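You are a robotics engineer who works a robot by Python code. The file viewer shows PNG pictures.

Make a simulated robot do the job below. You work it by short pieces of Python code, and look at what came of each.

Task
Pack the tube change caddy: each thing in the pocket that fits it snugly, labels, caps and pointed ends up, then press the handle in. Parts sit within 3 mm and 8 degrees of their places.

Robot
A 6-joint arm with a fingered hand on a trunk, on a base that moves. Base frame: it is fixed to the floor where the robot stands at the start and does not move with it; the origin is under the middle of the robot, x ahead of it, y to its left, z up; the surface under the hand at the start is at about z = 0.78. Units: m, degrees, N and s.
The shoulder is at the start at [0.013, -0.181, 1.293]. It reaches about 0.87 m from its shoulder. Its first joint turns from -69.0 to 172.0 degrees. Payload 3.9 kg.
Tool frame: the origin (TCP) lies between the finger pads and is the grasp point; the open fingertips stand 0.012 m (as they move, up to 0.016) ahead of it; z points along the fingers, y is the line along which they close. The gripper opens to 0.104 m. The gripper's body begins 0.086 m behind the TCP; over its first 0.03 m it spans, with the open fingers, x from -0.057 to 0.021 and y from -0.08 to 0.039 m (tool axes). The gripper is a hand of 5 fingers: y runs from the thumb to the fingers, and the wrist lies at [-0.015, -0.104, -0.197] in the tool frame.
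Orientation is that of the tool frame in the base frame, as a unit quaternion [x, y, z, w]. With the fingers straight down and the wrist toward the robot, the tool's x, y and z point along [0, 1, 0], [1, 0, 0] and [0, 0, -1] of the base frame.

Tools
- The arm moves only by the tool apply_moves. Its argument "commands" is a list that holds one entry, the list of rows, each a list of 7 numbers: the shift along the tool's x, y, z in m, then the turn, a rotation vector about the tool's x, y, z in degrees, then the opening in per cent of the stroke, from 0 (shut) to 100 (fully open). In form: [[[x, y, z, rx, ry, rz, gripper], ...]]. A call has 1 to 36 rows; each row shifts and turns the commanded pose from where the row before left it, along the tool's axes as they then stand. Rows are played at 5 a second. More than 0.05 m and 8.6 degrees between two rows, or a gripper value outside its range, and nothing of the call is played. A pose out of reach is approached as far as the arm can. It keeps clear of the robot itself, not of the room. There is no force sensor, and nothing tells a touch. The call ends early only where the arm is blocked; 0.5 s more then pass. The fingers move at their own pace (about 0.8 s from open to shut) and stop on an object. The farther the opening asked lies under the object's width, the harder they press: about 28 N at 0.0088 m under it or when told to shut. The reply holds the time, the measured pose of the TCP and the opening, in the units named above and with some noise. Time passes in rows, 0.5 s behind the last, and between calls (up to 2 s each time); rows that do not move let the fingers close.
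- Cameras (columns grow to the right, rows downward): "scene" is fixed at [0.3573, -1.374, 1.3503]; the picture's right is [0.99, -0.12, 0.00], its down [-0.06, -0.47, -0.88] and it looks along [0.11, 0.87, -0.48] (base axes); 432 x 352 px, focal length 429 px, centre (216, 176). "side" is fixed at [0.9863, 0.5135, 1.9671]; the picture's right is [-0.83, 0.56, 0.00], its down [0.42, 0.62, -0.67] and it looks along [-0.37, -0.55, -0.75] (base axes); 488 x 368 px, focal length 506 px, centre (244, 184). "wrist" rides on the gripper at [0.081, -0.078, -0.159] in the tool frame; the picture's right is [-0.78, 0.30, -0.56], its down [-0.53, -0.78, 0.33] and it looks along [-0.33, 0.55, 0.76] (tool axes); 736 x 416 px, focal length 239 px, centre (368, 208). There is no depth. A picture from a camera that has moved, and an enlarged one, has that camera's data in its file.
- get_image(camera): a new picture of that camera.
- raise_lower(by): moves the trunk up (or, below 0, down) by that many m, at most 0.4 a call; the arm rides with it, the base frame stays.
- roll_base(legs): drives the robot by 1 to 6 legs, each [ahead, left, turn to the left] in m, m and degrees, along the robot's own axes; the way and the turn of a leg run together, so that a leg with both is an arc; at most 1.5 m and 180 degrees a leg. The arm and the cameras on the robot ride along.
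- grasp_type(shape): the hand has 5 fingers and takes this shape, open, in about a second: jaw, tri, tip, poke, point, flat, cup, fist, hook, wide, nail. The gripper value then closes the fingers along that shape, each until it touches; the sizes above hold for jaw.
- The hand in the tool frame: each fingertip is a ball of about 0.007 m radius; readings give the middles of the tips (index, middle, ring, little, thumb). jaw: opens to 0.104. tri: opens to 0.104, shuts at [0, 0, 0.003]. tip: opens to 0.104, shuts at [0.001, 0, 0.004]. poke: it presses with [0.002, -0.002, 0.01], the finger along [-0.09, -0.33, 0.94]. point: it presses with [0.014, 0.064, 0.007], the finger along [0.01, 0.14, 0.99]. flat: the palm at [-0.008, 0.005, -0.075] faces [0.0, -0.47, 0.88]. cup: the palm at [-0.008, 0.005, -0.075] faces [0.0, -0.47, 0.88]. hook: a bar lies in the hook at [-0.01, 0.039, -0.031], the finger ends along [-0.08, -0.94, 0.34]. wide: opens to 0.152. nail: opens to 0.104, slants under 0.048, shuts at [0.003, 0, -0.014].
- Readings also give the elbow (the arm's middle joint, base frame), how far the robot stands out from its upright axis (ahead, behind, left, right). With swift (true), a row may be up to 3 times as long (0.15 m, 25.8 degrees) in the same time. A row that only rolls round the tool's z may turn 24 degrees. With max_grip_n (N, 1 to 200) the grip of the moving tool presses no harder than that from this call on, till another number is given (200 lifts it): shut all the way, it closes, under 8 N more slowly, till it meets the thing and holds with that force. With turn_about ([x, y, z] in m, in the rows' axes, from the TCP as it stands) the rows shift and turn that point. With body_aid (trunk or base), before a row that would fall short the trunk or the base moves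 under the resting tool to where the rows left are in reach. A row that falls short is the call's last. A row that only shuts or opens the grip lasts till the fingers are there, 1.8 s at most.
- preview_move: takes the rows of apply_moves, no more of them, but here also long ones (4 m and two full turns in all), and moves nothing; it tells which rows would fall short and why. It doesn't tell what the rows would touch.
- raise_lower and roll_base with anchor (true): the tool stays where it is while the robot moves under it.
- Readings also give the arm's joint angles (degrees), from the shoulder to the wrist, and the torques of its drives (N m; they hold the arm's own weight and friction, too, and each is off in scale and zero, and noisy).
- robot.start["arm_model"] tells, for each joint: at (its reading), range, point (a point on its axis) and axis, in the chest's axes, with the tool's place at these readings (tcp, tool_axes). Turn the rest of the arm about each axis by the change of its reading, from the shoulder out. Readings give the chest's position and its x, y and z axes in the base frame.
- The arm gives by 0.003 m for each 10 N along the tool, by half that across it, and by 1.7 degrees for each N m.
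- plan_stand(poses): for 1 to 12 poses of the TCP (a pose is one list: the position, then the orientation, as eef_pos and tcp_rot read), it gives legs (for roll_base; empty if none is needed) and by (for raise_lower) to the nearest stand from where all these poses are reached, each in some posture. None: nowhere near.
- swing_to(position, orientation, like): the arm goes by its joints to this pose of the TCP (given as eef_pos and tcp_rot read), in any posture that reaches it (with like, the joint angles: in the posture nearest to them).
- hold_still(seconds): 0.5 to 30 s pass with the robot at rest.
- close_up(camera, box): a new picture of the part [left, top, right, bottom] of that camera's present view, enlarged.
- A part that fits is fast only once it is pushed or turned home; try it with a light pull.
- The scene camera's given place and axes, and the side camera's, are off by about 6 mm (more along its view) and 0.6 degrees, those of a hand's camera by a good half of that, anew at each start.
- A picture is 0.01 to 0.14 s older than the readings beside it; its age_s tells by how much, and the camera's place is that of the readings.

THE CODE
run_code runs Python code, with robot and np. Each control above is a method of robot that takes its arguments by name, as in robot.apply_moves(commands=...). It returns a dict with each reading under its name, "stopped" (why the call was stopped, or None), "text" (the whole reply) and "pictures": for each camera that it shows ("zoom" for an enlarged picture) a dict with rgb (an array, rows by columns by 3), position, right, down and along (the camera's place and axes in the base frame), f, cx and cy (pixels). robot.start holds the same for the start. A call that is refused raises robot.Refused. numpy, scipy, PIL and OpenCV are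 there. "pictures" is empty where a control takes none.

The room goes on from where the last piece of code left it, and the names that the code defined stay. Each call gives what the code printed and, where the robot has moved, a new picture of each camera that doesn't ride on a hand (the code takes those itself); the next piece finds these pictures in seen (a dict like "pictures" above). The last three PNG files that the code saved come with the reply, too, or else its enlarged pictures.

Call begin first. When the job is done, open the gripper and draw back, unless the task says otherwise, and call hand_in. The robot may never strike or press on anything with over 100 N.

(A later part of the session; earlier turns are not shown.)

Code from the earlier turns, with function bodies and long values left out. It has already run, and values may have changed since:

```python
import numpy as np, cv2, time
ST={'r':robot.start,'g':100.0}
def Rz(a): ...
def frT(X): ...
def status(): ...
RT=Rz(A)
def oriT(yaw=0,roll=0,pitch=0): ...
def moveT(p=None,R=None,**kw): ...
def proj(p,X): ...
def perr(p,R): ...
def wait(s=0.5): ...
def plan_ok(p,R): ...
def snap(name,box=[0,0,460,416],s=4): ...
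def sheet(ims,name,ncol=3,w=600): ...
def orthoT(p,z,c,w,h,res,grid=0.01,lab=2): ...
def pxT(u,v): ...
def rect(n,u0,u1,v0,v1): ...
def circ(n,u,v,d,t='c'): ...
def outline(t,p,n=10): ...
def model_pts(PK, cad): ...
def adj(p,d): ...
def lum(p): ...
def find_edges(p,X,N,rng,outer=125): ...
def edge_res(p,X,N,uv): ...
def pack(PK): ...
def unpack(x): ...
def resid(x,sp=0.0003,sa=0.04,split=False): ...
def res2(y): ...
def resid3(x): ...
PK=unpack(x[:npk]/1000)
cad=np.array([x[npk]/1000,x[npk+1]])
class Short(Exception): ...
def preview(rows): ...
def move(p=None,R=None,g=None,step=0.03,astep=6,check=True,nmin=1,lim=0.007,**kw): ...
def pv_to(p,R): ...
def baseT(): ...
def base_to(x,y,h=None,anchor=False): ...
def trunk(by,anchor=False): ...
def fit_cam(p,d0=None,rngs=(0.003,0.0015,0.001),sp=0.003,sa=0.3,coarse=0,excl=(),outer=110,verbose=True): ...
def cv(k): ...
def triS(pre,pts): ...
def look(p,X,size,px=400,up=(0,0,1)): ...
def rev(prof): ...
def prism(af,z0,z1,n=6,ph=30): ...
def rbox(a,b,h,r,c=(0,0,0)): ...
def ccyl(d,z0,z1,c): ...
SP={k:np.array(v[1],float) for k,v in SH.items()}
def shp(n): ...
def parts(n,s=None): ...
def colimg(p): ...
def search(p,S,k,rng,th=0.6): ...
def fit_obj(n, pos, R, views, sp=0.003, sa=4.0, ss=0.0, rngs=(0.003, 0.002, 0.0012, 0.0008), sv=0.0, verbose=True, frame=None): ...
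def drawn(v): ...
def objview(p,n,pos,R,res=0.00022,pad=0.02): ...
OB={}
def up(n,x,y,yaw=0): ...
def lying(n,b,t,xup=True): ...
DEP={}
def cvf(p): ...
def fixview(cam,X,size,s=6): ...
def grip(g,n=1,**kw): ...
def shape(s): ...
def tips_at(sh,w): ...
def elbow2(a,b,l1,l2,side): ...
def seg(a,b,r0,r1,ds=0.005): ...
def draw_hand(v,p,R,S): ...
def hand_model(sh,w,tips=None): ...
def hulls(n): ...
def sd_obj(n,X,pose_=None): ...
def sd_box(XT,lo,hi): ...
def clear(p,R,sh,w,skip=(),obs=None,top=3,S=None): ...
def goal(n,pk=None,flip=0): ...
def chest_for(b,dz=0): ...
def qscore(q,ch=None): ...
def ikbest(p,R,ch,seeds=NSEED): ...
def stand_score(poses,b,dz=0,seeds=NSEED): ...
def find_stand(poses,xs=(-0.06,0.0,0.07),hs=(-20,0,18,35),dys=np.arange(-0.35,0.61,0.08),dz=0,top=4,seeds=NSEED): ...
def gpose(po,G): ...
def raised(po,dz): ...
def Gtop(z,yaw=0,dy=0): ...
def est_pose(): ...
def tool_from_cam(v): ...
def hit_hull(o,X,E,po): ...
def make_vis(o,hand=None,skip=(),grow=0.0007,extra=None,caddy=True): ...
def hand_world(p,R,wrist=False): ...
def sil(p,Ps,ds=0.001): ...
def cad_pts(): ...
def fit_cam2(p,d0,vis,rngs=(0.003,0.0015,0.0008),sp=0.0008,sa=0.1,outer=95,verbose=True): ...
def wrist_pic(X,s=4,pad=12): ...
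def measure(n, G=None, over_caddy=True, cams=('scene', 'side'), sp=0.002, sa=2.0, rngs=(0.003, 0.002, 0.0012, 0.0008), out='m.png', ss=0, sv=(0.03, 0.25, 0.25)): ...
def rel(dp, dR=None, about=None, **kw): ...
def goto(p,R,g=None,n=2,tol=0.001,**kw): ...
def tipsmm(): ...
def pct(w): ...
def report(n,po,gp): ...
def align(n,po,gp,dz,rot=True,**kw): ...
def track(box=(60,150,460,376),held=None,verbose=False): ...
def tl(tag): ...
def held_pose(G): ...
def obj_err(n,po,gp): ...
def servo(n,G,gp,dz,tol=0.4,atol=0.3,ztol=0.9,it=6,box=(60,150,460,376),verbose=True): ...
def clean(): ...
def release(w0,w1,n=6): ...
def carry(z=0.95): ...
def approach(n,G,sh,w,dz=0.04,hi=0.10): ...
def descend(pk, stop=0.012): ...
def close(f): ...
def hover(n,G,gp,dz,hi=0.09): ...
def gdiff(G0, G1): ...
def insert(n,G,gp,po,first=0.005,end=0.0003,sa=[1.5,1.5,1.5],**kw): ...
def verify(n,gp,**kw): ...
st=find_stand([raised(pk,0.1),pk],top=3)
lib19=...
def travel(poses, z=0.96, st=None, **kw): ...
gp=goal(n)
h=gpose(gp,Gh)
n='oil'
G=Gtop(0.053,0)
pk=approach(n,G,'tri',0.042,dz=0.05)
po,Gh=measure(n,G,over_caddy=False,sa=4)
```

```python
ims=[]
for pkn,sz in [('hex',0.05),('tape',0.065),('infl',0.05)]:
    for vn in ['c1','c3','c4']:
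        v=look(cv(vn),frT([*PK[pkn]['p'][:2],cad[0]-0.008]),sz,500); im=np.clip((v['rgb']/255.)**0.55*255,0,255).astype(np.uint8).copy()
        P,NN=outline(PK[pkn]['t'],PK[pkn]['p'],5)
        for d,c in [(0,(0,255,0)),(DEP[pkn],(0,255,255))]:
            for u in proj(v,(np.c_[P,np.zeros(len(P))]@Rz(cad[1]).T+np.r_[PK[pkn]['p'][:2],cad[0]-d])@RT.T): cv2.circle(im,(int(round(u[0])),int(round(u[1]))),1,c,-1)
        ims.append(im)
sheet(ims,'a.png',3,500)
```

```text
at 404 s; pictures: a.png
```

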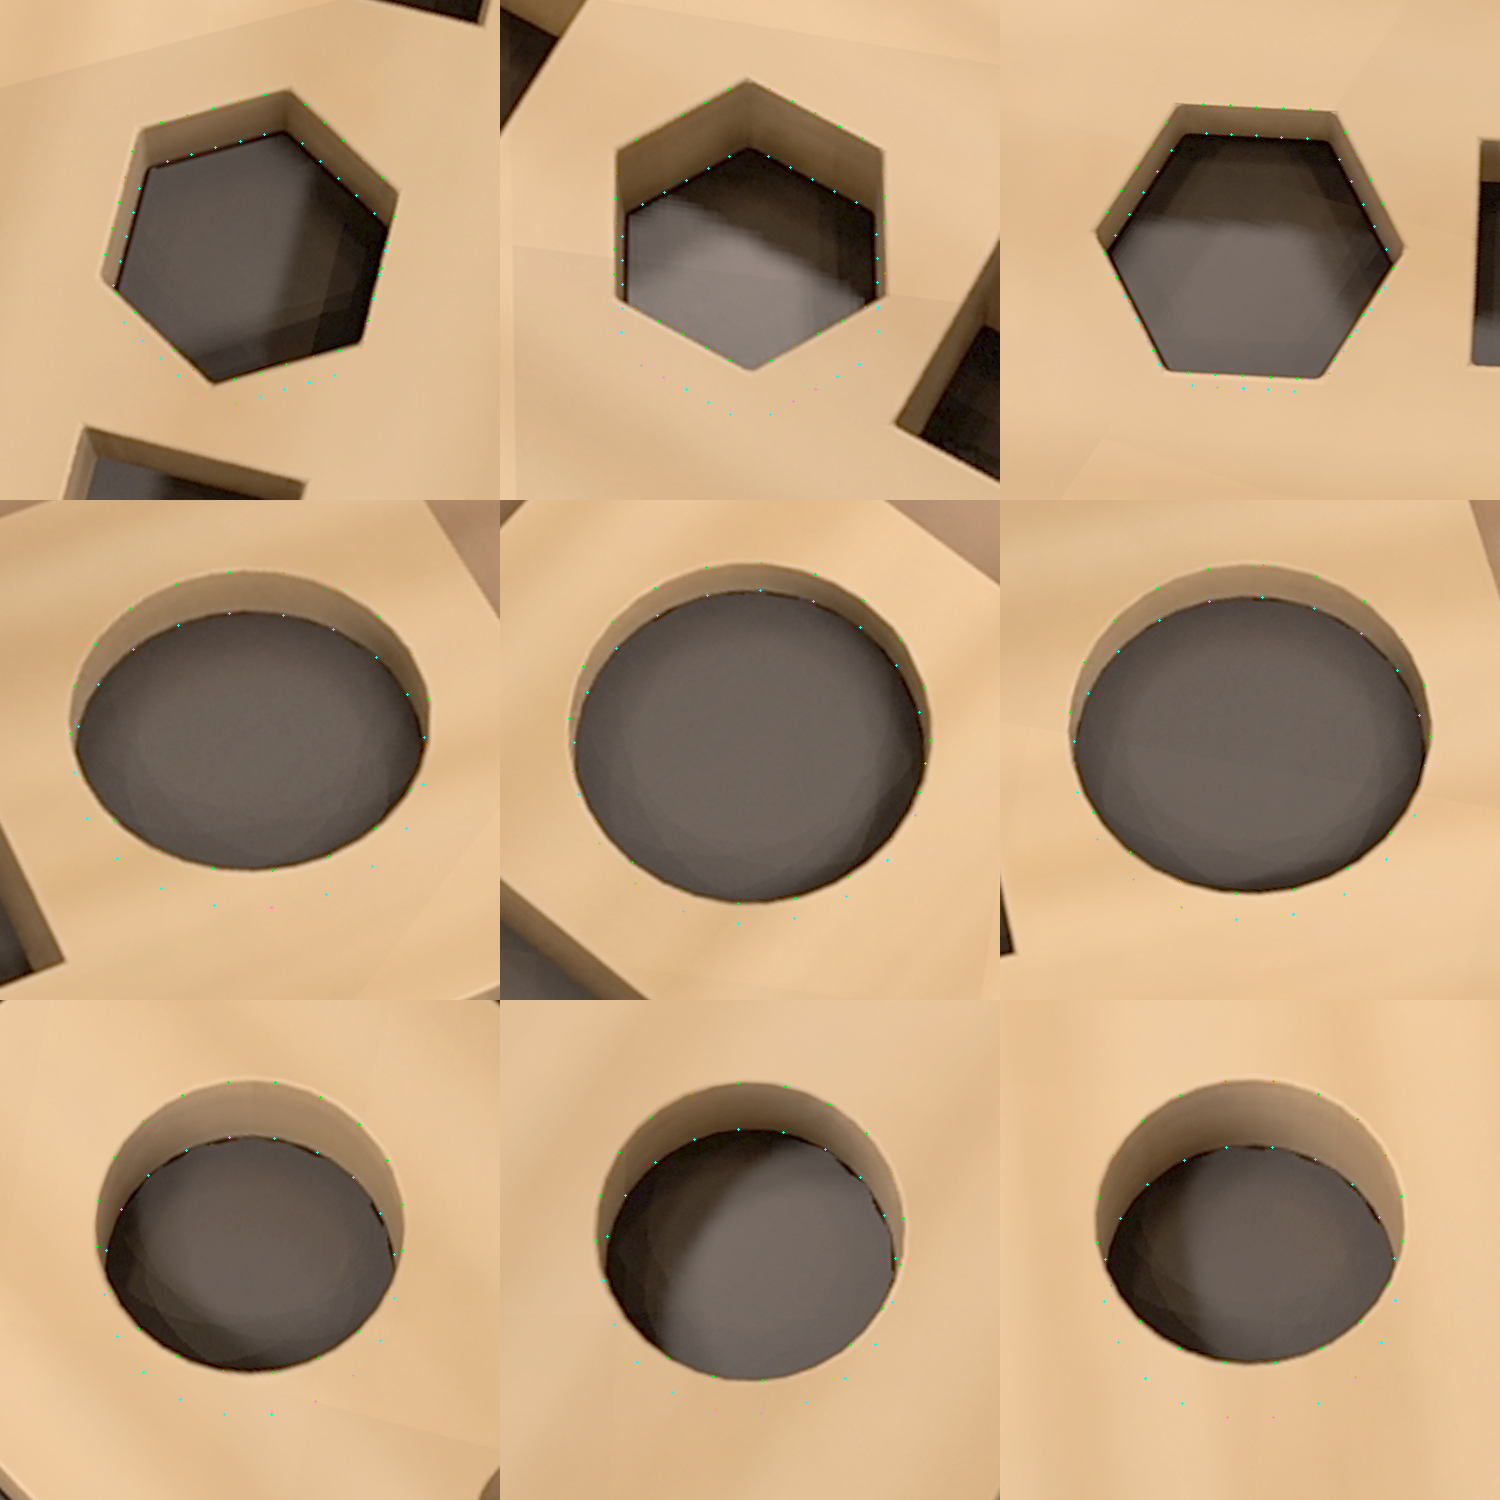

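```python
DEP.update(hex=0.017,tape=0.0083,infl=0.0152,patch=0.0117,glue=0.0232)
gp=goal(n); h=gpose(gp,Gh)
travel([raised(h,0.1),h],st=(-0.14,-0.09,18),z=0.96)
hover(n,Gh,gp,DEP[n]+0.010)
po,Gh=measure(n,Gh,ss=[.4,.4,1,1]); report(n,po,gp); print(Gh[0]*1000,tipsmm()); SP[n]=ST['s']
po=servo(n,Gh,gp,DEP[n]+0.002,tol=0.5,atol=0.6)
po,Gh=insert(n,Gh,gp,po,end=0.0003)
```

```text
t 409.5 T-pos [ 0.509  -0.4606  0.9581] w 0.0262 q [ 19.1  44.8  86.5  28.1 -72.6  25.5] base [-0.1619, -0.0424, 0.4] trunk [-0.396, 0.061]
  cam fit 242/242 med 0.027 [ 0.27 -0.85 -0.14  0.16 -0.04 -0.03]
oil d [-0.45 -0.4   1.24  0.78 -0.42 -0.3 ] sd [0.1  0.12 0.19 0.14 0.07 0.27] inl ['117/123', '110/114', '135/152'] ('s', array([31.4, 21.6, 57.3, 79.8])) [-0.   -0.   -0.08  0.07  0.18  0.07]
oil origin off [-0.56 -0.15 40.19] far end off [-1.3  -1.34 40.18] rot [ 0.85 -0.53 -0.11]
[ 1.736   0.4737 52.5642] [[8.6, 17.8, 3.8], [-8.6, 19.6, 4.2], [-25.0, -5.1, -65.1], [-37.1, -6.4, -69.7], [-1.1, -22.5, 1.9]]
  servo [-0.55 -0.32 40.39] [ 0.9  -0.52 -0.09]
  servo [-0.71 -0.89 30.56] [-0.01  0.3  -0.11]
  servo [ 0.15 -0.54 30.42] [-0.    0.28 -0.12]
  servo [ 1.   -0.26 30.29] [ 0.    0.29 -0.12]
  servo [-0.22  0.64 29.15] [ 0.03  0.26 -0.12]
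  servo [-0.23  0.59 29.1 ] [ 0.02  0.24 -0.12]
  servo [-0.37  0.65 30.05] [-0.03  0.26 -0.14]
  cam fit 234/236 med 0.031 [-1.08 -0.56 -0.46  0.1  -0.   -0.  ]
oil d [ 0.24  0.74 -0.29 -1.21  0.96 -0.97] sd [0.13 0.15 0.23 0.16 0.1  0.4 ] inl ['69/79', '67/69', '77/94']  [-0.   -0.   -0.01  0.03  0.09  0.07]
 entered [ 0.07 -0.03 23.01] [-1.22  1.24 -1.11] slip [-0.36 -0.63  0.28] [ 0.95 -1.22  0.98]
  cam fit 222/225 med 0.037 [-0.    0.2  -0.78  0.09  0.01  0.1 ]
oil d [ 0.17  0.11  0.12  0.77 -0.4  -0.45] sd [0.13 0.14 0.21 0.23 0.19 0.55] inl ['50/63', '31/31', '63/75']  [-0.   -0.   -0.02  0.04  0.07  0.05]
 down [-0.59  0.23  1.88] [ 0.48 -0.38 -0.6 ] slip [ 0.8   0.53 -0.12] [-0.4   0.76  0.45] w 0.0253
at 427 s; pictures: scene, side, m.png
```

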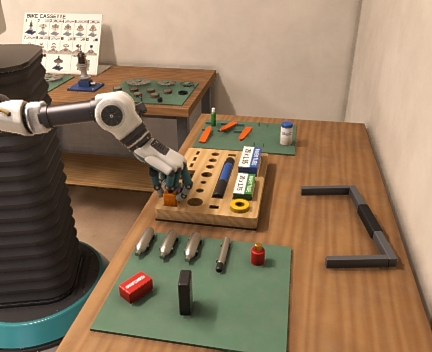

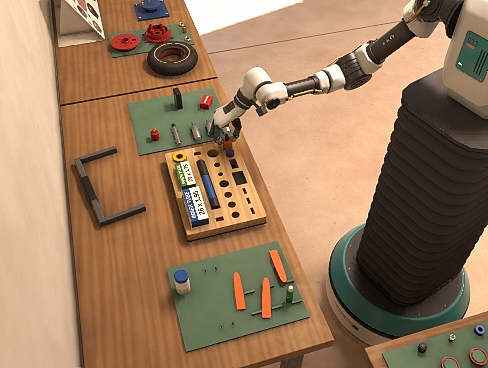

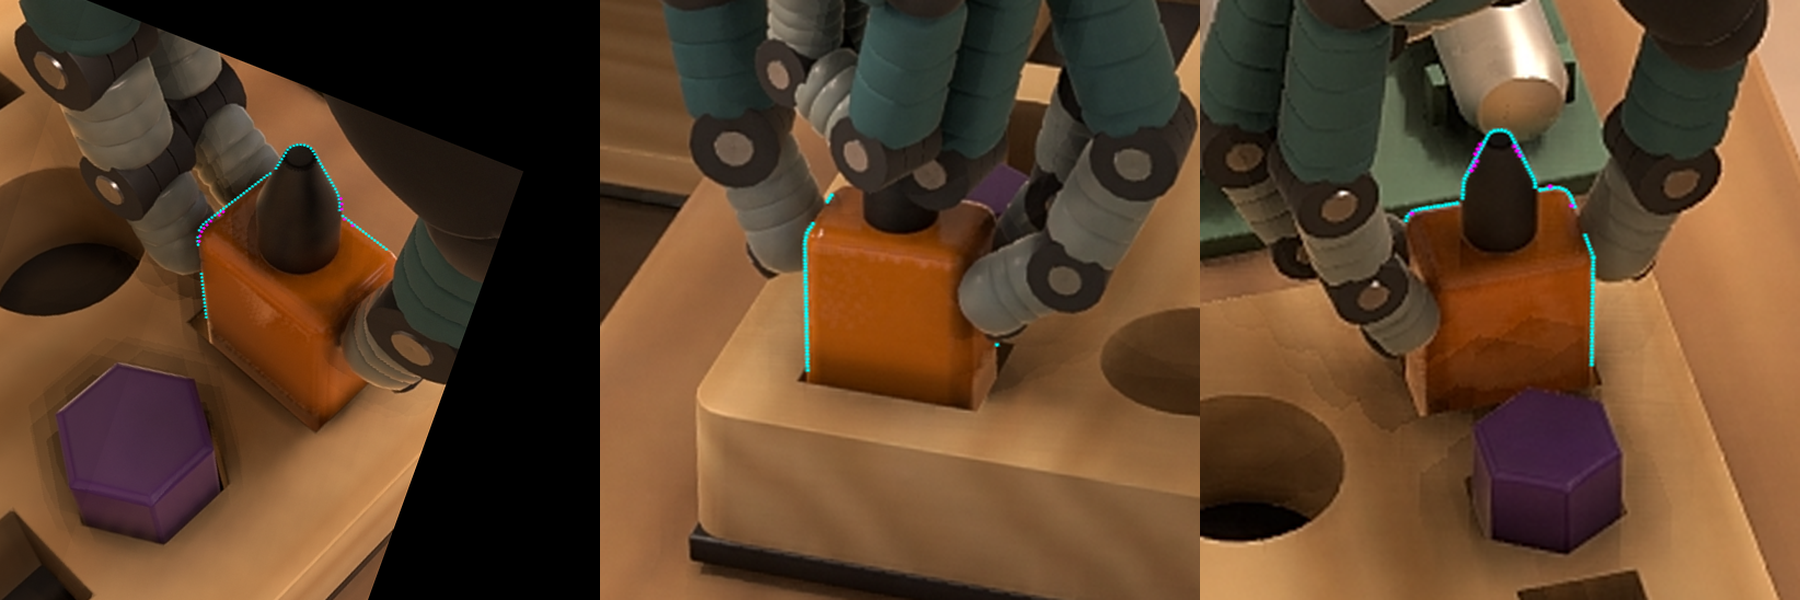

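```python
rel([0,0,-0.0014],step=0.002,check=False); wait(0.5)
release(0.026,0.040); rel([0,0,0.07],step=0.012)
verify(n,gp,out='a.png')
n='infl'; G=Gtop(0.029,12); pk=gpose(OB[n],G)
for sh in ['tri']:
  for yaw in [-90,-60,-30,0,30,45,60,90]: print(sh,yaw,clear(*gpose(goal(n,flip=yaw-12),G),sh,0.034,skip=[n]))
travel([raised(pk,0.1),pk],st=(0.0,-0.38,33))
pk=approach(n,G,'tri',0.038,dz=0.04); descend(pk); close(10)
rel([0,0,0.03],step=0.008)
po,Gh=measure(n,G,over_caddy=False,sa=4); print(gdiff(G,Gh),tipsmm())
```

```text
cam fit 264/274 med 0.033 [-1.    0.52 -0.54 -0.03 -0.1   0.01]
oil d [-0.86 -0.29  0.42  0.44 -0.07 -0.29] sd [0.09 0.1  0.19 0.23 0.15 0.34] inl ['71/74', '102/109', '79/98']  [-0.   -0.   -0.11  0.12  0.19  0.08]
oil origin off [-0.8   0.11  0.42] far end off [-0.9  -0.51  0.41] rot [ 0.44 -0.07 -0.29]
tri -90 [(2.1, 'caddy', 't1'), (22.7, 'pump', 't0'), (36.4, 'table', 't1')]
tri -60 [(2.1, 'caddy', 't1'), (11.8, 'pump', 't0'), (36.4, 'table', 't1')]
tri -30 [(2.1, 'caddy', 't1'), (6.0, 'pump', 't0'), (36.4, 'table', 't1')]
tri 0 [(2.1, 'caddy', 't1'), (5.2, 'pump', 't1'), (35.7, 'tubeL', 'f1')]
tri 30 [(2.1, 'caddy', 't1'), (5.1, 'pump', 't1'), (33.6, 'tubeL', 'f1')]
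tri 45 [(2.1, 'caddy', 't1'), (7.4, 'pump', 't1'), (36.4, 'table', 't1')]
tri 60 [(2.1, 'caddy', 't1'), (11.5, 'pump', 't1'), (33.9, 'tubeL', 'f3')]
tri 90 [(2.1, 'caddy', 't1'), (22.6, 'pump', 't1'), (32.6, 'tubeL', 'f3')]
t 437.6 T-pos [ 0.6983 -0.5098  0.9615] w 0.04 q [ 19.7  36.7  94.6  25.2 -77.2  19.5] base [-0.1141, -0.3863, 15.2] trunk [-0.396, 0.061]
clear [(17.2, 'matR', 't1'), (22.2, 'table', 't1'), (33.7, 'gauge', 't4')]
at pick, off [0.1 0.  0.1] corr [-0.  -0.   1.8]
w 0.0194 [[7.9, 15.0, 4.2], [-9.5, 14.4, 4.4], [-25.0, -7.6, -60.9], [-35.7, -7.9, -66.8], [0.6, -20.1, 3.4]]
infl d [-0.84  0.12 -0.88  2.13  0.81 -5.46] sd [0.38 0.44 0.47 0.32 0.19 1.11] inl ['74/77', '57/63', '83/89']  [-0.19  0.32 -0.05 -0.14 -0.04 -1.08]
(array([ 0.7525, -1.0613,  0.8638]), array([0.8238, 2.1121, 5.466 ])) [[8.9, 15.6, 2.6], [-9.5, 14.4, 4.4], [-25.3, -4.2, -63.9], [-36.8, -6.0, -70.5], [1.2, -20.3, 2.8]]
at 451 s; pictures: scene, side, a.png, m.png
```

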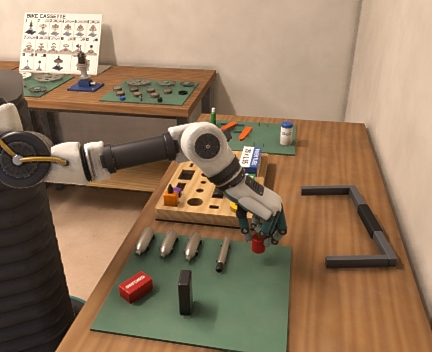

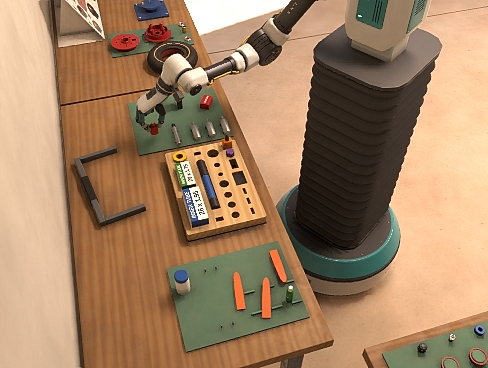

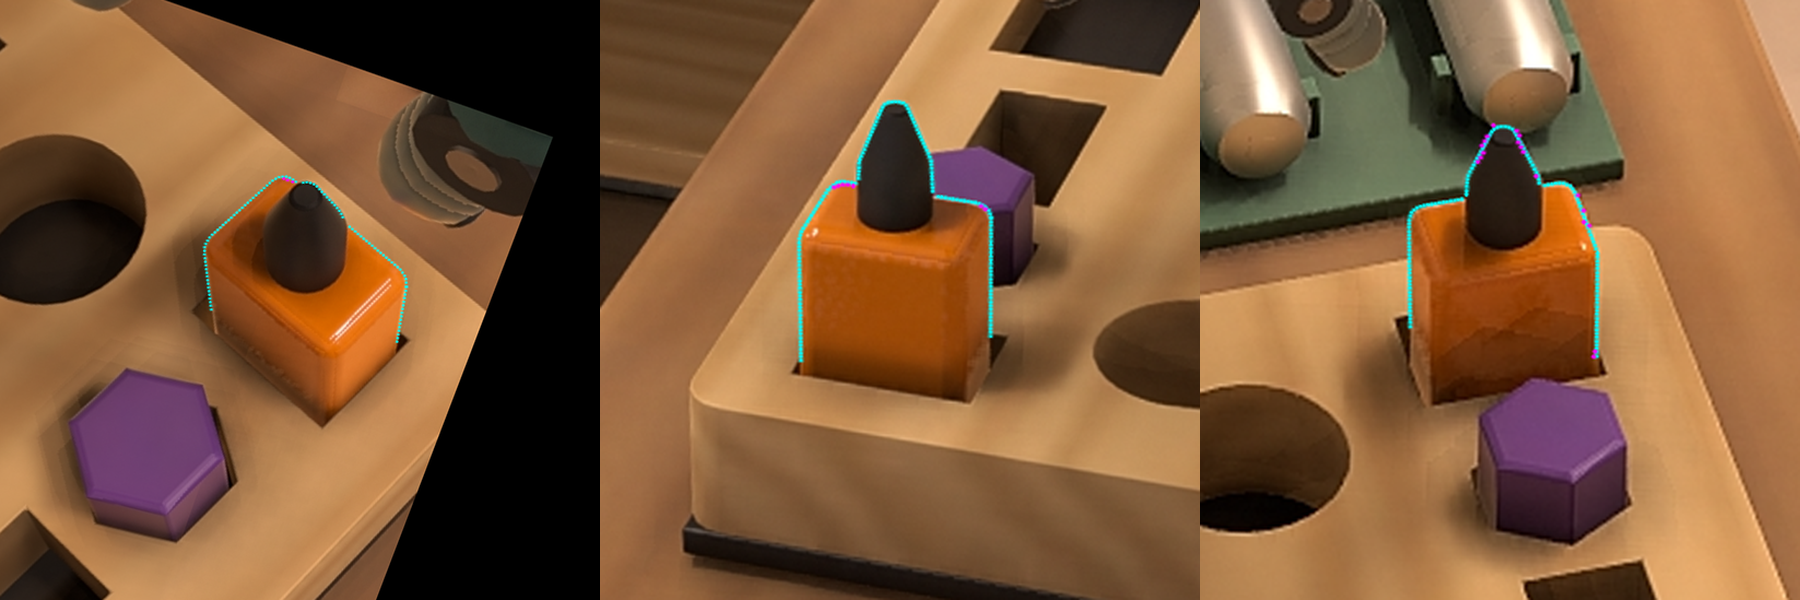

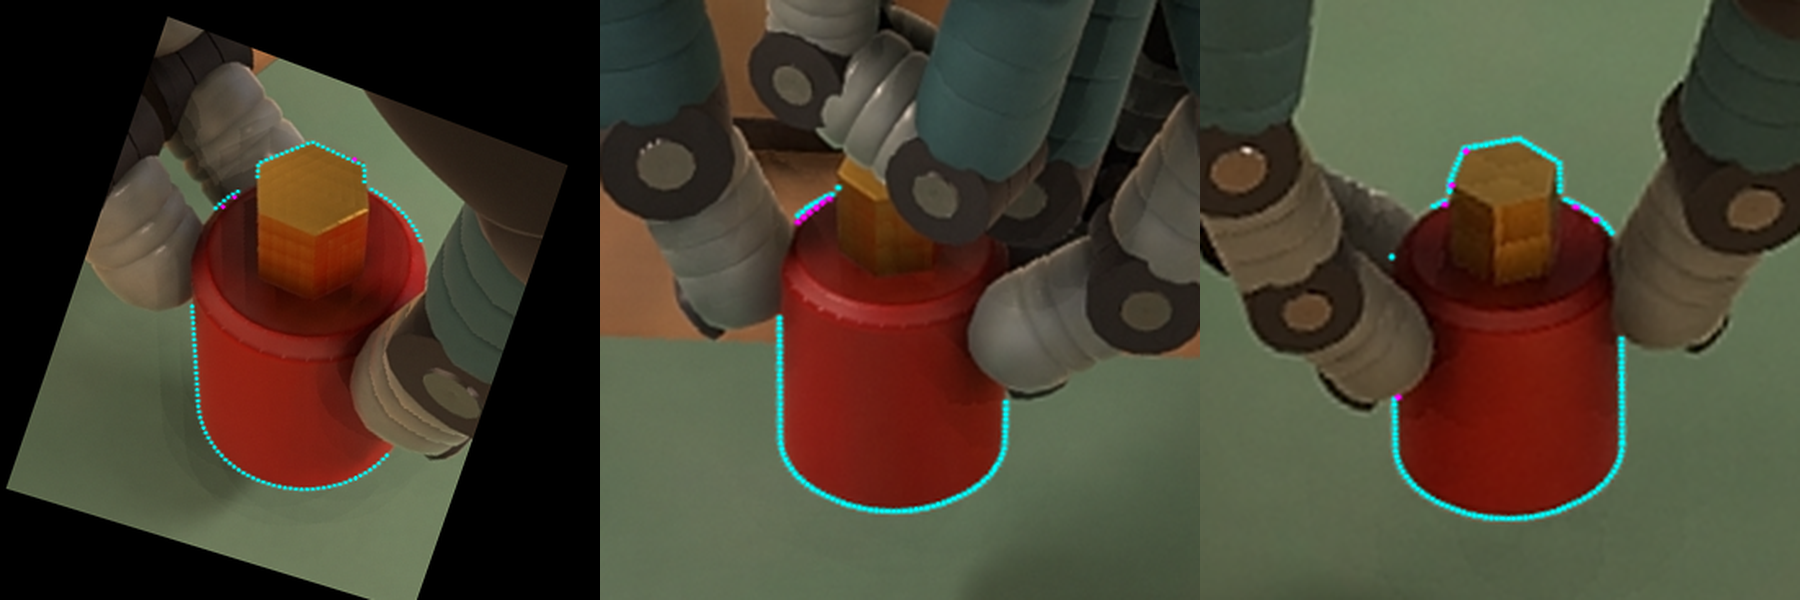

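```python
gp=goal(n,flip=-60); h=gpose(gp,Gh); print(clear(*h,'tri',0.034,skip=[n]))
travel([raised(h,0.1),h],xs=(-0.14,-0.07,0),hs=(0,18,35))
hover(n,Gh,gp,DEP[n]+0.010)
po,Gh=measure(n,Gh,ss=[.3,.5,.5]); report(n,po,gp); print(Gh[0]*1000,tipsmm()); SP[n]=ST['s']
po=servo(n,Gh,gp,DEP[n]+0.002,tol=0.55,atol=0.8,it=4)
po,Gh=insert(n,Gh,gp,po,end=0.0)
```

```text
[(3.2, 'caddy', 't0'), (7.4, 'pump', 't0'), (37.5, 'table', 't0')]
stands [(28, (-0.14, 0.05, 35)), (27, (-0.14, -0.01, 18)), (27, (-0.14, 0.05, 18))] [[12, 46, 83, 9, -87, 70], [14, 37, 67, 0, -72, 71]]
t 456.3 T-pos [ 0.5797 -0.039   0.9605] w 0.0201 q [ 25.2  30.4  88.4  10.8 -81.   29.7] base [-0.1135, 0.0804, 17.4] trunk [-0.396, 0.061]
  cam fit 263/263 med 0.038 [ 0.23  0.65  0.23 -0.06 -0.02 -0.02]
infl d [-0.71  0.26  0.75 -1.24  0.1   2.1 ] sd [0.06 0.15 0.2  0.37 0.15 1.29] inl ['79/82', '79/81', '79/82'] ('s', array([27.7, 31.3, 44. ])) [ 0.   -0.    0.16  0.01  0.03 -0.02]
infl origin off [-3.12  0.14 28.43] far end off [-2.98  1.27 28.41] rot [-1.46  0.21  2.23]
[ 1.3799  0.8478 29.1229] [[9.3, 15.1, 4.2], [-9.1, 15.1, 2.6], [-25.3, -4.2, -63.9], [-36.8, -6.0, -70.5], [0.0, -21.9, 2.6]]
  servo [-3.12 -0.02 28.49] [-1.51  0.23  0.  ]
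  servo [ 0.27 -0.77 16.11] [ 0.07 -0.33  0.  ]
  servo [-0.11  0.52 17.03] [ 0.11 -0.36  0.  ]
  cam fit 249/250 med 0.050 [ 0.14  0.45 -0.11 -0.03 -0.06 -0.11]
infl d [-0.03  0.24  0.06  0.15  0.23  0.45] sd [0.08 0.26 0.23 0.52 0.22 1.14] inl ['50/51', '40/42', '34/38']  [ 0.    0.    0.17 -0.02 -0.09 -0.05]
 entered [ 1.15  0.91 10.77] [ 0.19 -0.11  0.  ] slip [ 0.14 -0.26 -0.06] [ 0.26 -0.04 -0.45]
  cam fit 233/234 med 0.058 [ 0.11 -0.35 -0.84 -0.    0.04 -0.13]
infl d [ 0.18 -0.15  0.09  0.45  0.02  0.52] sd [0.12 0.27 0.23 0.55 0.33 1.11] inl ['41/45', '23/24', '31/31']  [ 0.    0.    0.08 -0.02 -0.01 -0.05]
 down [-0.13  0.05 -0.58] [ 0.71 -0.15  0.  ] slip [ 0.1   0.14 -0.09] [ 0.31  0.32 -0.53] w 0.0197
at 468 s; pictures: scene, side, m.png
```

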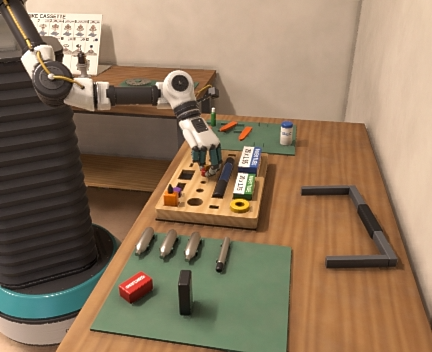

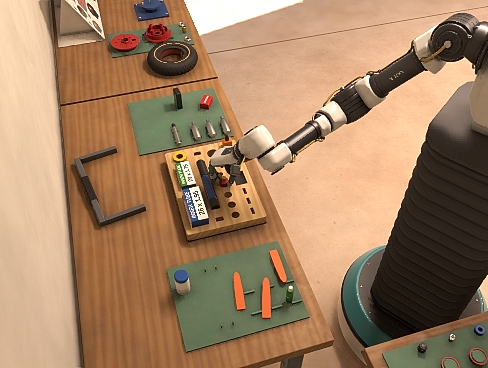

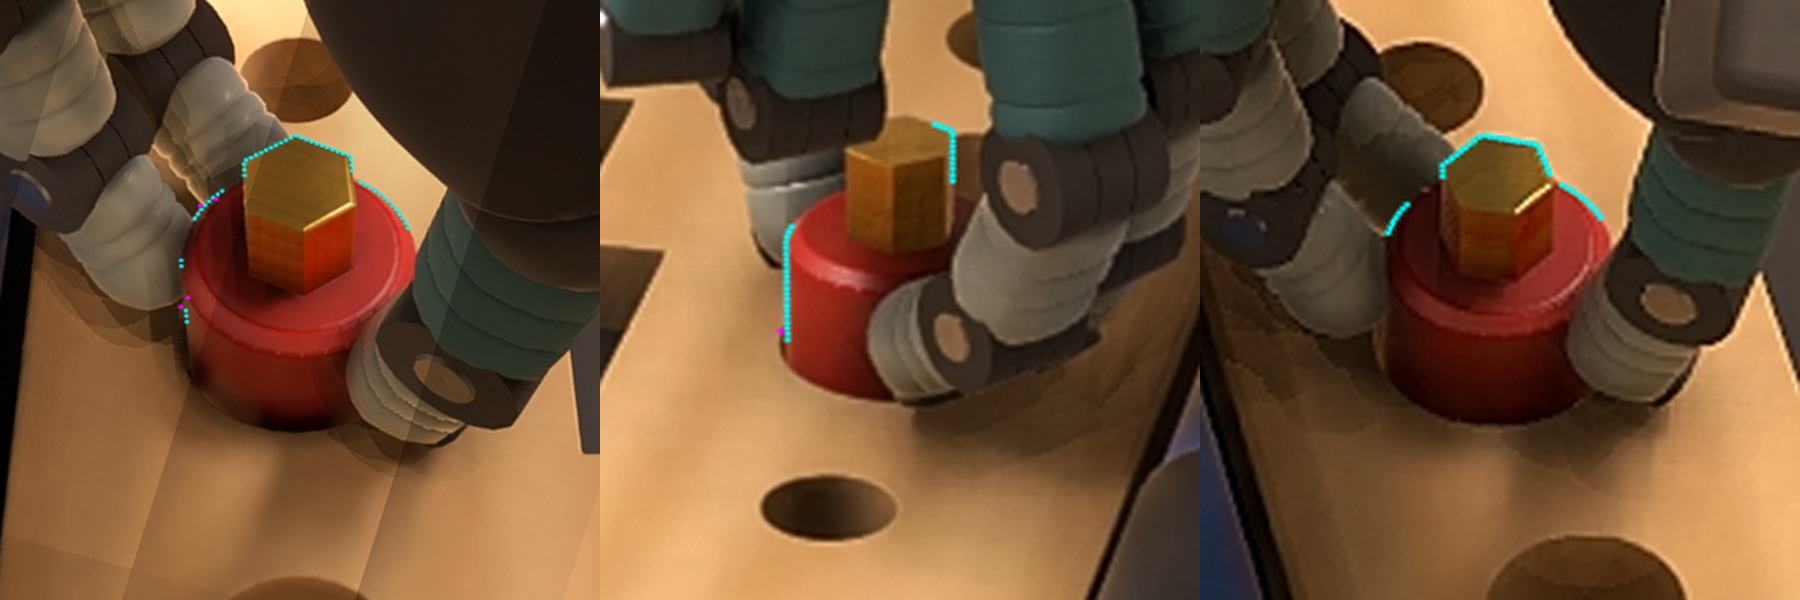

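```python
release(0.020,0.032); rel([0,0,0.06],step=0.012)
verify(n,gp,out='a.png',sa=[2,2,8])
n='patch'; G=Gtop(0.0235,90); pk=gpose(OB[n],G); pl=gpose(goal(n,flip=180),G)
print(clear(*pl,'tri',0.060,skip=[n])); print(find_stand([raised(pl,0.1),pl],xs=(-0.14,-0.07,0),hs=(-20,0,18),top=2))
carry(0.96); moveT([0.56,-0.15,0.96],oriT(20))
travel([raised(pk,0.1),pk],xs=(-0.14,-0.07,0),hs=(18,35))
pk=approach(n,G,'tri',0.064,dz=0.04); descend(pk); close(10)
rel([0,0,0.03],step=0.008)
po,Gh=measure(n,G,over_caddy=False,sa=4); print(gdiff(G,Gh),tipsmm())
```

```text
cam fit 359/365 med 0.043 [-0.15  0.65  0.76  0.    0.01 -0.09]
infl d [-0.35  0.03 -0.63  0.74  0.02  4.49] sd [0.08 0.17 0.21 0.42 0.27 1.41] inl ['51/51', '68/73', '56/61']  [-0.   -0.    0.   -0.08  0.02  0.01]
infl origin off [-0.36  0.25 -0.63] far end off [-0.32 -0.32 -0.63] rot [0.74 0.02 4.49]
[(0.7, 'caddy', 't1'), (31.4, 'hex', 'f1'), (34.4, 'infl', 'f4')]
[(15.6, (-0.07, 0.05, 0), [[42, -6, 58, -42, -99, 87], [41, -5, 40, -41, -85, 98]]), (13.0, (-0.14, 0.05, 18), [[43, 14, 55, -27, -102, 93], [44, 12, 35, -28, -85, 103]])]
stands [(37, (-0.14, -0.59, 35)), (36, (-0.07, -0.43, 18)), (35, (-0.14, -0.67, 35))] [[16, 40, 92, 54, -73, -23], [16, 32, 77, 51, -63, -35]]
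t 482.7 T-pos [ 0.5574 -0.7743  0.9611] w 0.0337 q [ -1.1  64.8  96.5  49.3 -56.6  25.7] base [-0.3079, -0.521, 17.8] trunk [-0.396, 0.061]
clear [(12.4, 'matR', 't1'), (17.4, 'table', 't1'), (30.8, 'multi', 'f3')]
at pick, off [ 1.3 -0.2  0.3] corr [ 0.9 -1.  -2.8]
w 0.0487 [[8.7, 30.4, 3.8], [-8.9, 31.2, 4.4], [-25.0, -6.5, -63.9], [-35.5, -6.1, -69.0], [-0.2, -32.4, 3.6]]
patch d [-0.38  0.07 -0.62  0.13  0.5   0.08] sd [0.34 0.41 0.31 0.21 0.26 0.1 ] inl ['123/123', '112/113', '100/100']  [-0.11 -0.52 -1.    0.09  0.81 -0.42]
(array([ 0.4737, -0.1701,  0.6186]), array([ 0.15  ,  0.4974, -0.0838])) [[8.7, 30.4, 3.8], [-8.9, 31.2, 4.4], [-26.1, -4.3, -65.1], [-37.0, -4.3, -70.8], [-0.2, -32.4, 3.6]]
at 497 s; pictures: scene, side, a.png, m.png
```

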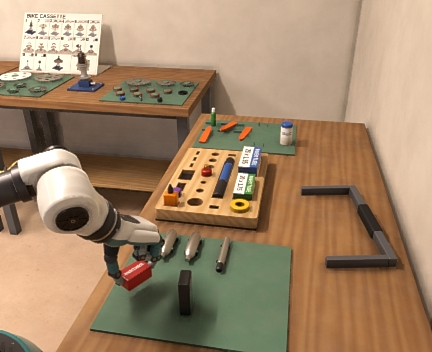

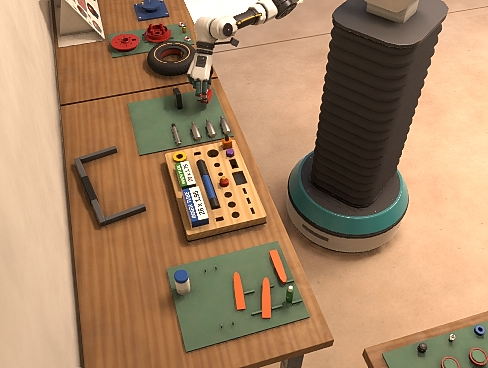

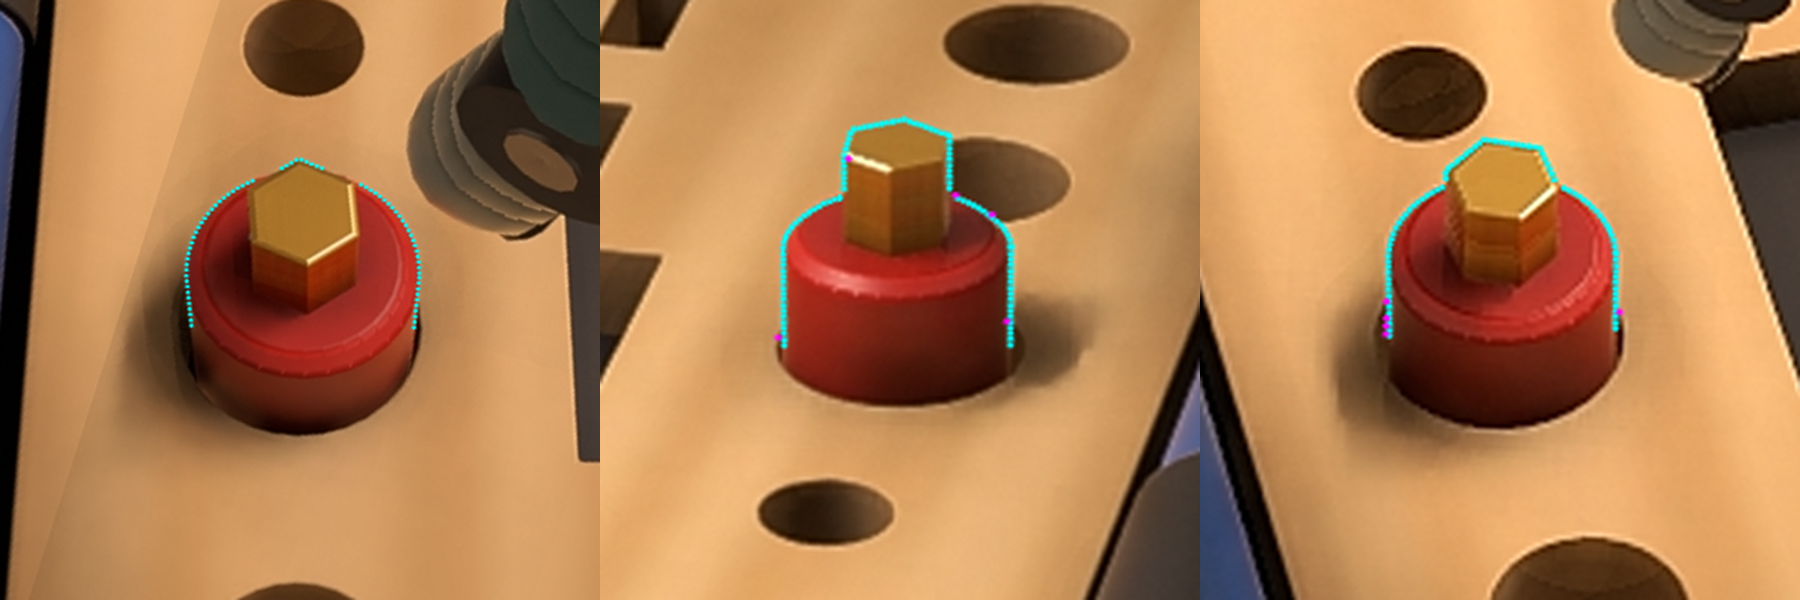

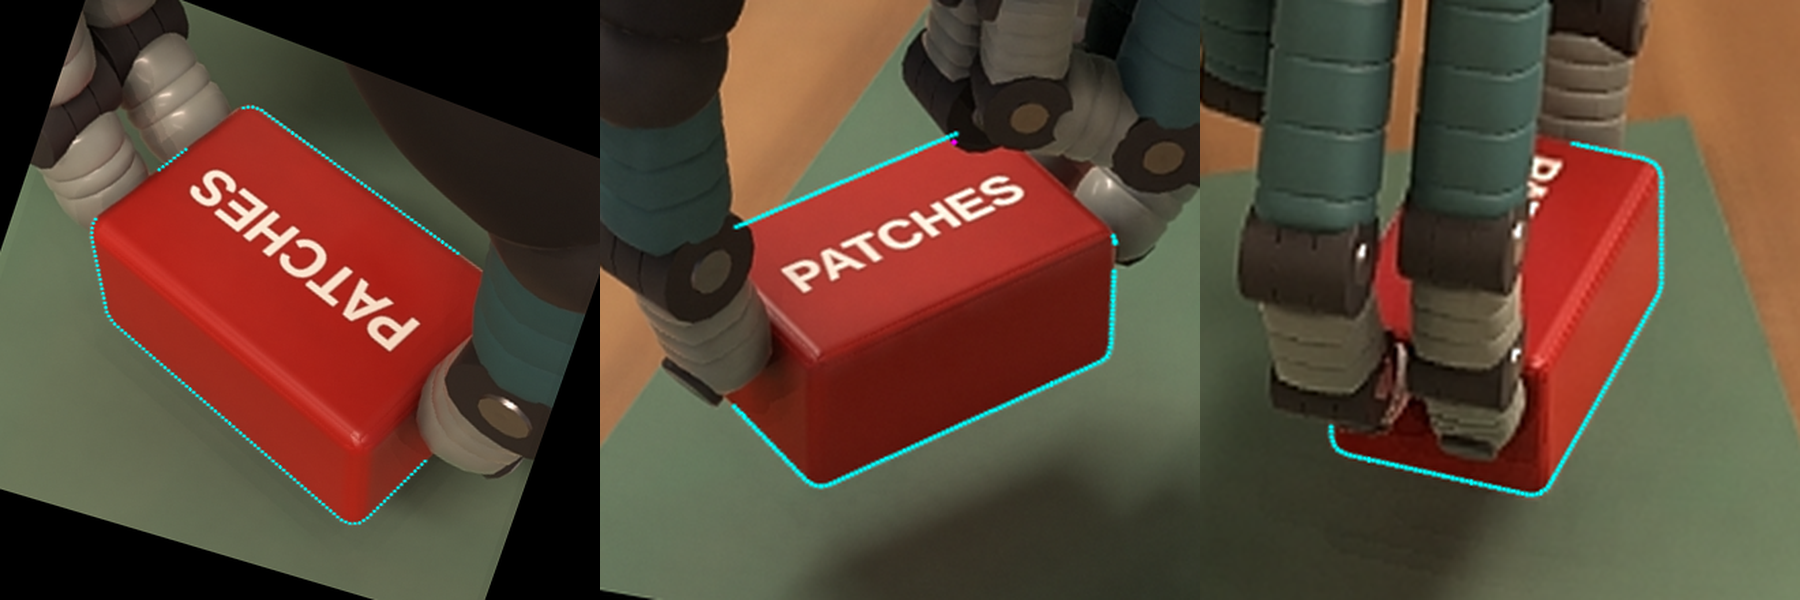

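```python
lib20=r'''
def neutral(z=0.96,yaw=-15,pos=(0.56,-0.30)):
    carry(z); b=baseT(); p=Rz(b[2])@np.array([pos[0],pos[1],0])+[b[0],b[1],z]; moveT(p,oriT(b[2]+yaw))
'''
exec(lib20)
gp=goal(n,flip=180); h=gpose(gp,Gh)
neutral(yaw=-30); base_to(-0.10,0.04,5); status()
print(stand_score([ST['cmd'],raised(h,0.08),h],baseT()))
hover(n,Gh,gp,DEP[n]+0.010)
po,Gh=measure(n,Gh,ss=[.3,.3,.5]); report(n,po,gp); print(Gh[0]*1000,tipsmm()); SP[n]=ST['s']
po=servo(n,Gh,gp,DEP[n]+0.002,tol=0.55,atol=0.6,it=4)
po,Gh=insert(n,Gh,gp,po,end=0.0005)
```

```text
t 507.2 T-pos [ 0.4979 -0.2079  0.9588] w 0.0487 q [ 28.1   2.8  92.7 -15.  -87.1  25.7] base [-0.068, 0.0655, -12.7] trunk [-0.396, 0.061]
(np.float64(14.648022058339341), [array([ 28.34  ,   2.825 ,  92.1056, -14.8352, -86.8346,  25.7398]), array([ 41.7921,  -1.7506,  55.2765, -38.7414, -98.9974,  90.3682]), array([ 41.6125,  -1.6054,  40.5197, -38.1343, -87.2103,  99.5717])])
  cam fit 281/284 med 0.047 [-0.55  0.25 -0.02 -0.03  0.01  0.07]
patch d [ 0.46  0.43 -0.63  0.26 -0.27 -0.11] sd [0.1  0.11 0.21 0.24 0.28 0.11] inl ['123/123', '94/99', '106/110'] ('s', array([33.9, 53.9, 26.2])) [ 0.   -0.    0.03 -0.    0.01 -0.01]
patch origin off [ 1.5   0.07 21.26] far end off [ 1.4  -0.11 21.26] rot [ 0.39 -0.2  -0.28]
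[ 0.6667  0.483  24.7632] [[8.8, 30.2, 3.6], [-8.9, 31.2, 4.4], [-26.1, -4.3, -65.1], [-37.0, -4.3, -70.8], [-0.2, -32.4, 3.6]]
  servo [ 1.55  0.1  21.33] [ 0.41 -0.22 -0.27]
  servo [-0.15  0.59 14.69] [-0.   -0.14  0.22]
  servo [-0.3   0.59 12.94] [-0.03 -0.18  0.22]
  servo [ 0.57 -0.15 13.65] [-0.04 -0.16  0.23]
  servo [ 0.27  0.86 13.53] [-0.01 -0.19  0.22]
  cam fit 270/275 med 0.059 [ 0.71  0.41  0.13 -0.01  0.02  0.01]
patch d [ 0.14 -0.21 -0.    0.05  0.37  0.08] sd [0.12 0.2  0.19 0.45 0.45 0.17] inl ['58/58', '38/40', '30/37']  [ 0.    0.   -0.01 -0.04 -0.01 -0.03]
 entered [ 0.3  -0.42  8.75] [0.03 0.16 0.29] slip [0.05 0.2  0.  ] [ 0.05 -0.37 -0.08]
  cam fit 261/265 med 0.060 [ 1.11  0.14  0.27  0.01  0.02 -0.  ]
patch d [ 0.18  0.14  0.13 -0.1   0.21  0.04] sd [0.13 0.21 0.19 0.52 0.71 0.24] inl ['54/54', '25/25', '22/24']  [-0.    0.   -0.02 -0.02  0.03  0.  ]
 down [-0.83 -0.05 -0.26] [-0.02  0.39  0.33] slip [ 0.13 -0.11 -0.13] [-0.1  -0.21 -0.04] w 0.048
at 524 s; pictures: scene, side, m.png
```

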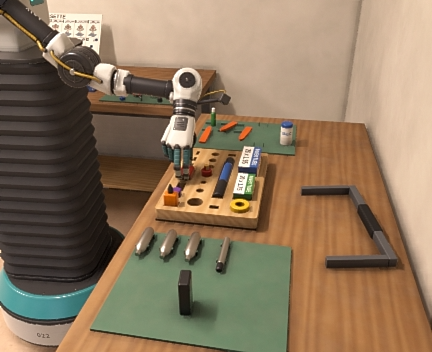

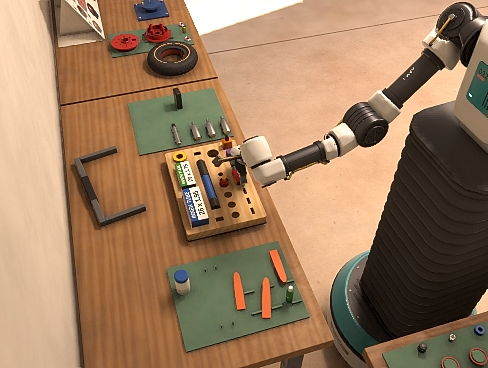

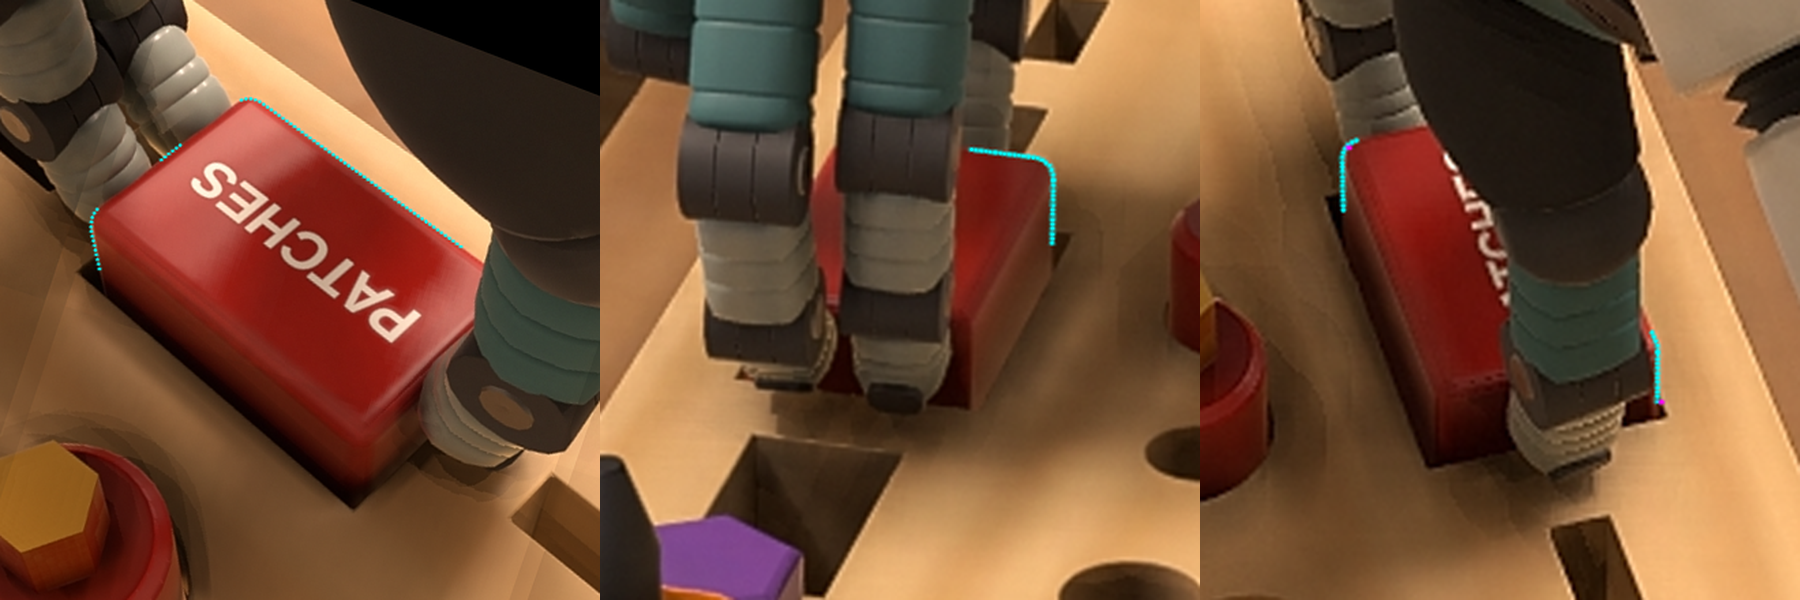

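```python
release(0.048,0.060); rel([0,0,0.06],step=0.012)
verify(n,gp,out='a.png')
n='multi'; G=Gtop(0.065,0); pk=gpose(OB[n],G); pl=gpose(goal(n),G); print(clear(*pl,'tri',0.028,skip=[n]))
neutral()
travel([raised(pk,0.1),pk],xs=(-0.1,-0.05,0),hs=(18,30))
pk=approach(n,G,'tri',0.032,dz=0.04); descend(pk); close(14)
rel([0,0,0.03],step=0.008)
po,Gh=measure(n,G,over_caddy=False,sa=4); print(gdiff(G,Gh),tipsmm())
```

```text
cam fit 356/356 med 0.041 [-1.55  0.86 -0.83 -0.08 -0.03  0.08]
patch d [-0.79  0.15 -0.36 -0.01 -0.16  0.18] sd [0.1  0.11 0.2  0.31 0.37 0.13] inl ['94/94', '81/81', '63/64']  [-0.   -0.    0.04 -0.    0.    0.08]
patch origin off [-0.75  0.15 -0.36] far end off [-0.83  0.16 -0.36] rot [-0.01 -0.16  0.18]
[(20.0, 'hex', 't1'), (25.6, 'caddy', 't1'), (28.1, 'patch', 't0')]
stands [(41, (-0.05, -0.37, 18)), (38, (-0.1, -0.53, 30)), (36, (-0.1, -0.45, 18))] [[23, 38, 87, 32, -74, 8], [21, 31, 74, 28, -60, 3]]
t 536.5 T-pos [ 0.5737 -0.4796  0.96  ] w 0.0595 q [ 27.1   7.7  95.9  -1.6 -86.1  13.6] base [-0.1598, -0.3301, 0.2] trunk [-0.396, 0.061]
clear [(53.3, 'matR', 't1'), (58.3, 'table', 't1'), (84.3, 'gauge', 't0')]
at pick, off [-0.7 -1.  -0. ] corr [-0.1  0.6 -0. ]
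w 0.0164 [[8.9, 14.2, 3.5], [-9.4, 13.0, 4.2], [-23.4, -6.5, -61.1], [-36.3, -8.4, -67.3], [-1.0, -16.7, 2.5]]
multi d [-0.59  0.13 -0.78  0.27 -0.03 -1.1 ] sd [0.37 0.41 0.36 0.13 0.07 0.11] inl ['124/138', '116/119', '136/165']  [-0.24 -0.2  -0.44  1.    0.15  0.08]
(array([ 0.3737, -0.5219,  0.7769]), array([-0.0658,  0.2683,  1.0985])) [[8.9, 14.2, 3.5], [-9.4, 13.0, 4.2], [-25.1, -4.6, -65.2], [-36.2, -4.3, -71.7], [-1.0, -16.7, 2.5]]
at 549 s; pictures: scene, side, a.png, m.png
```

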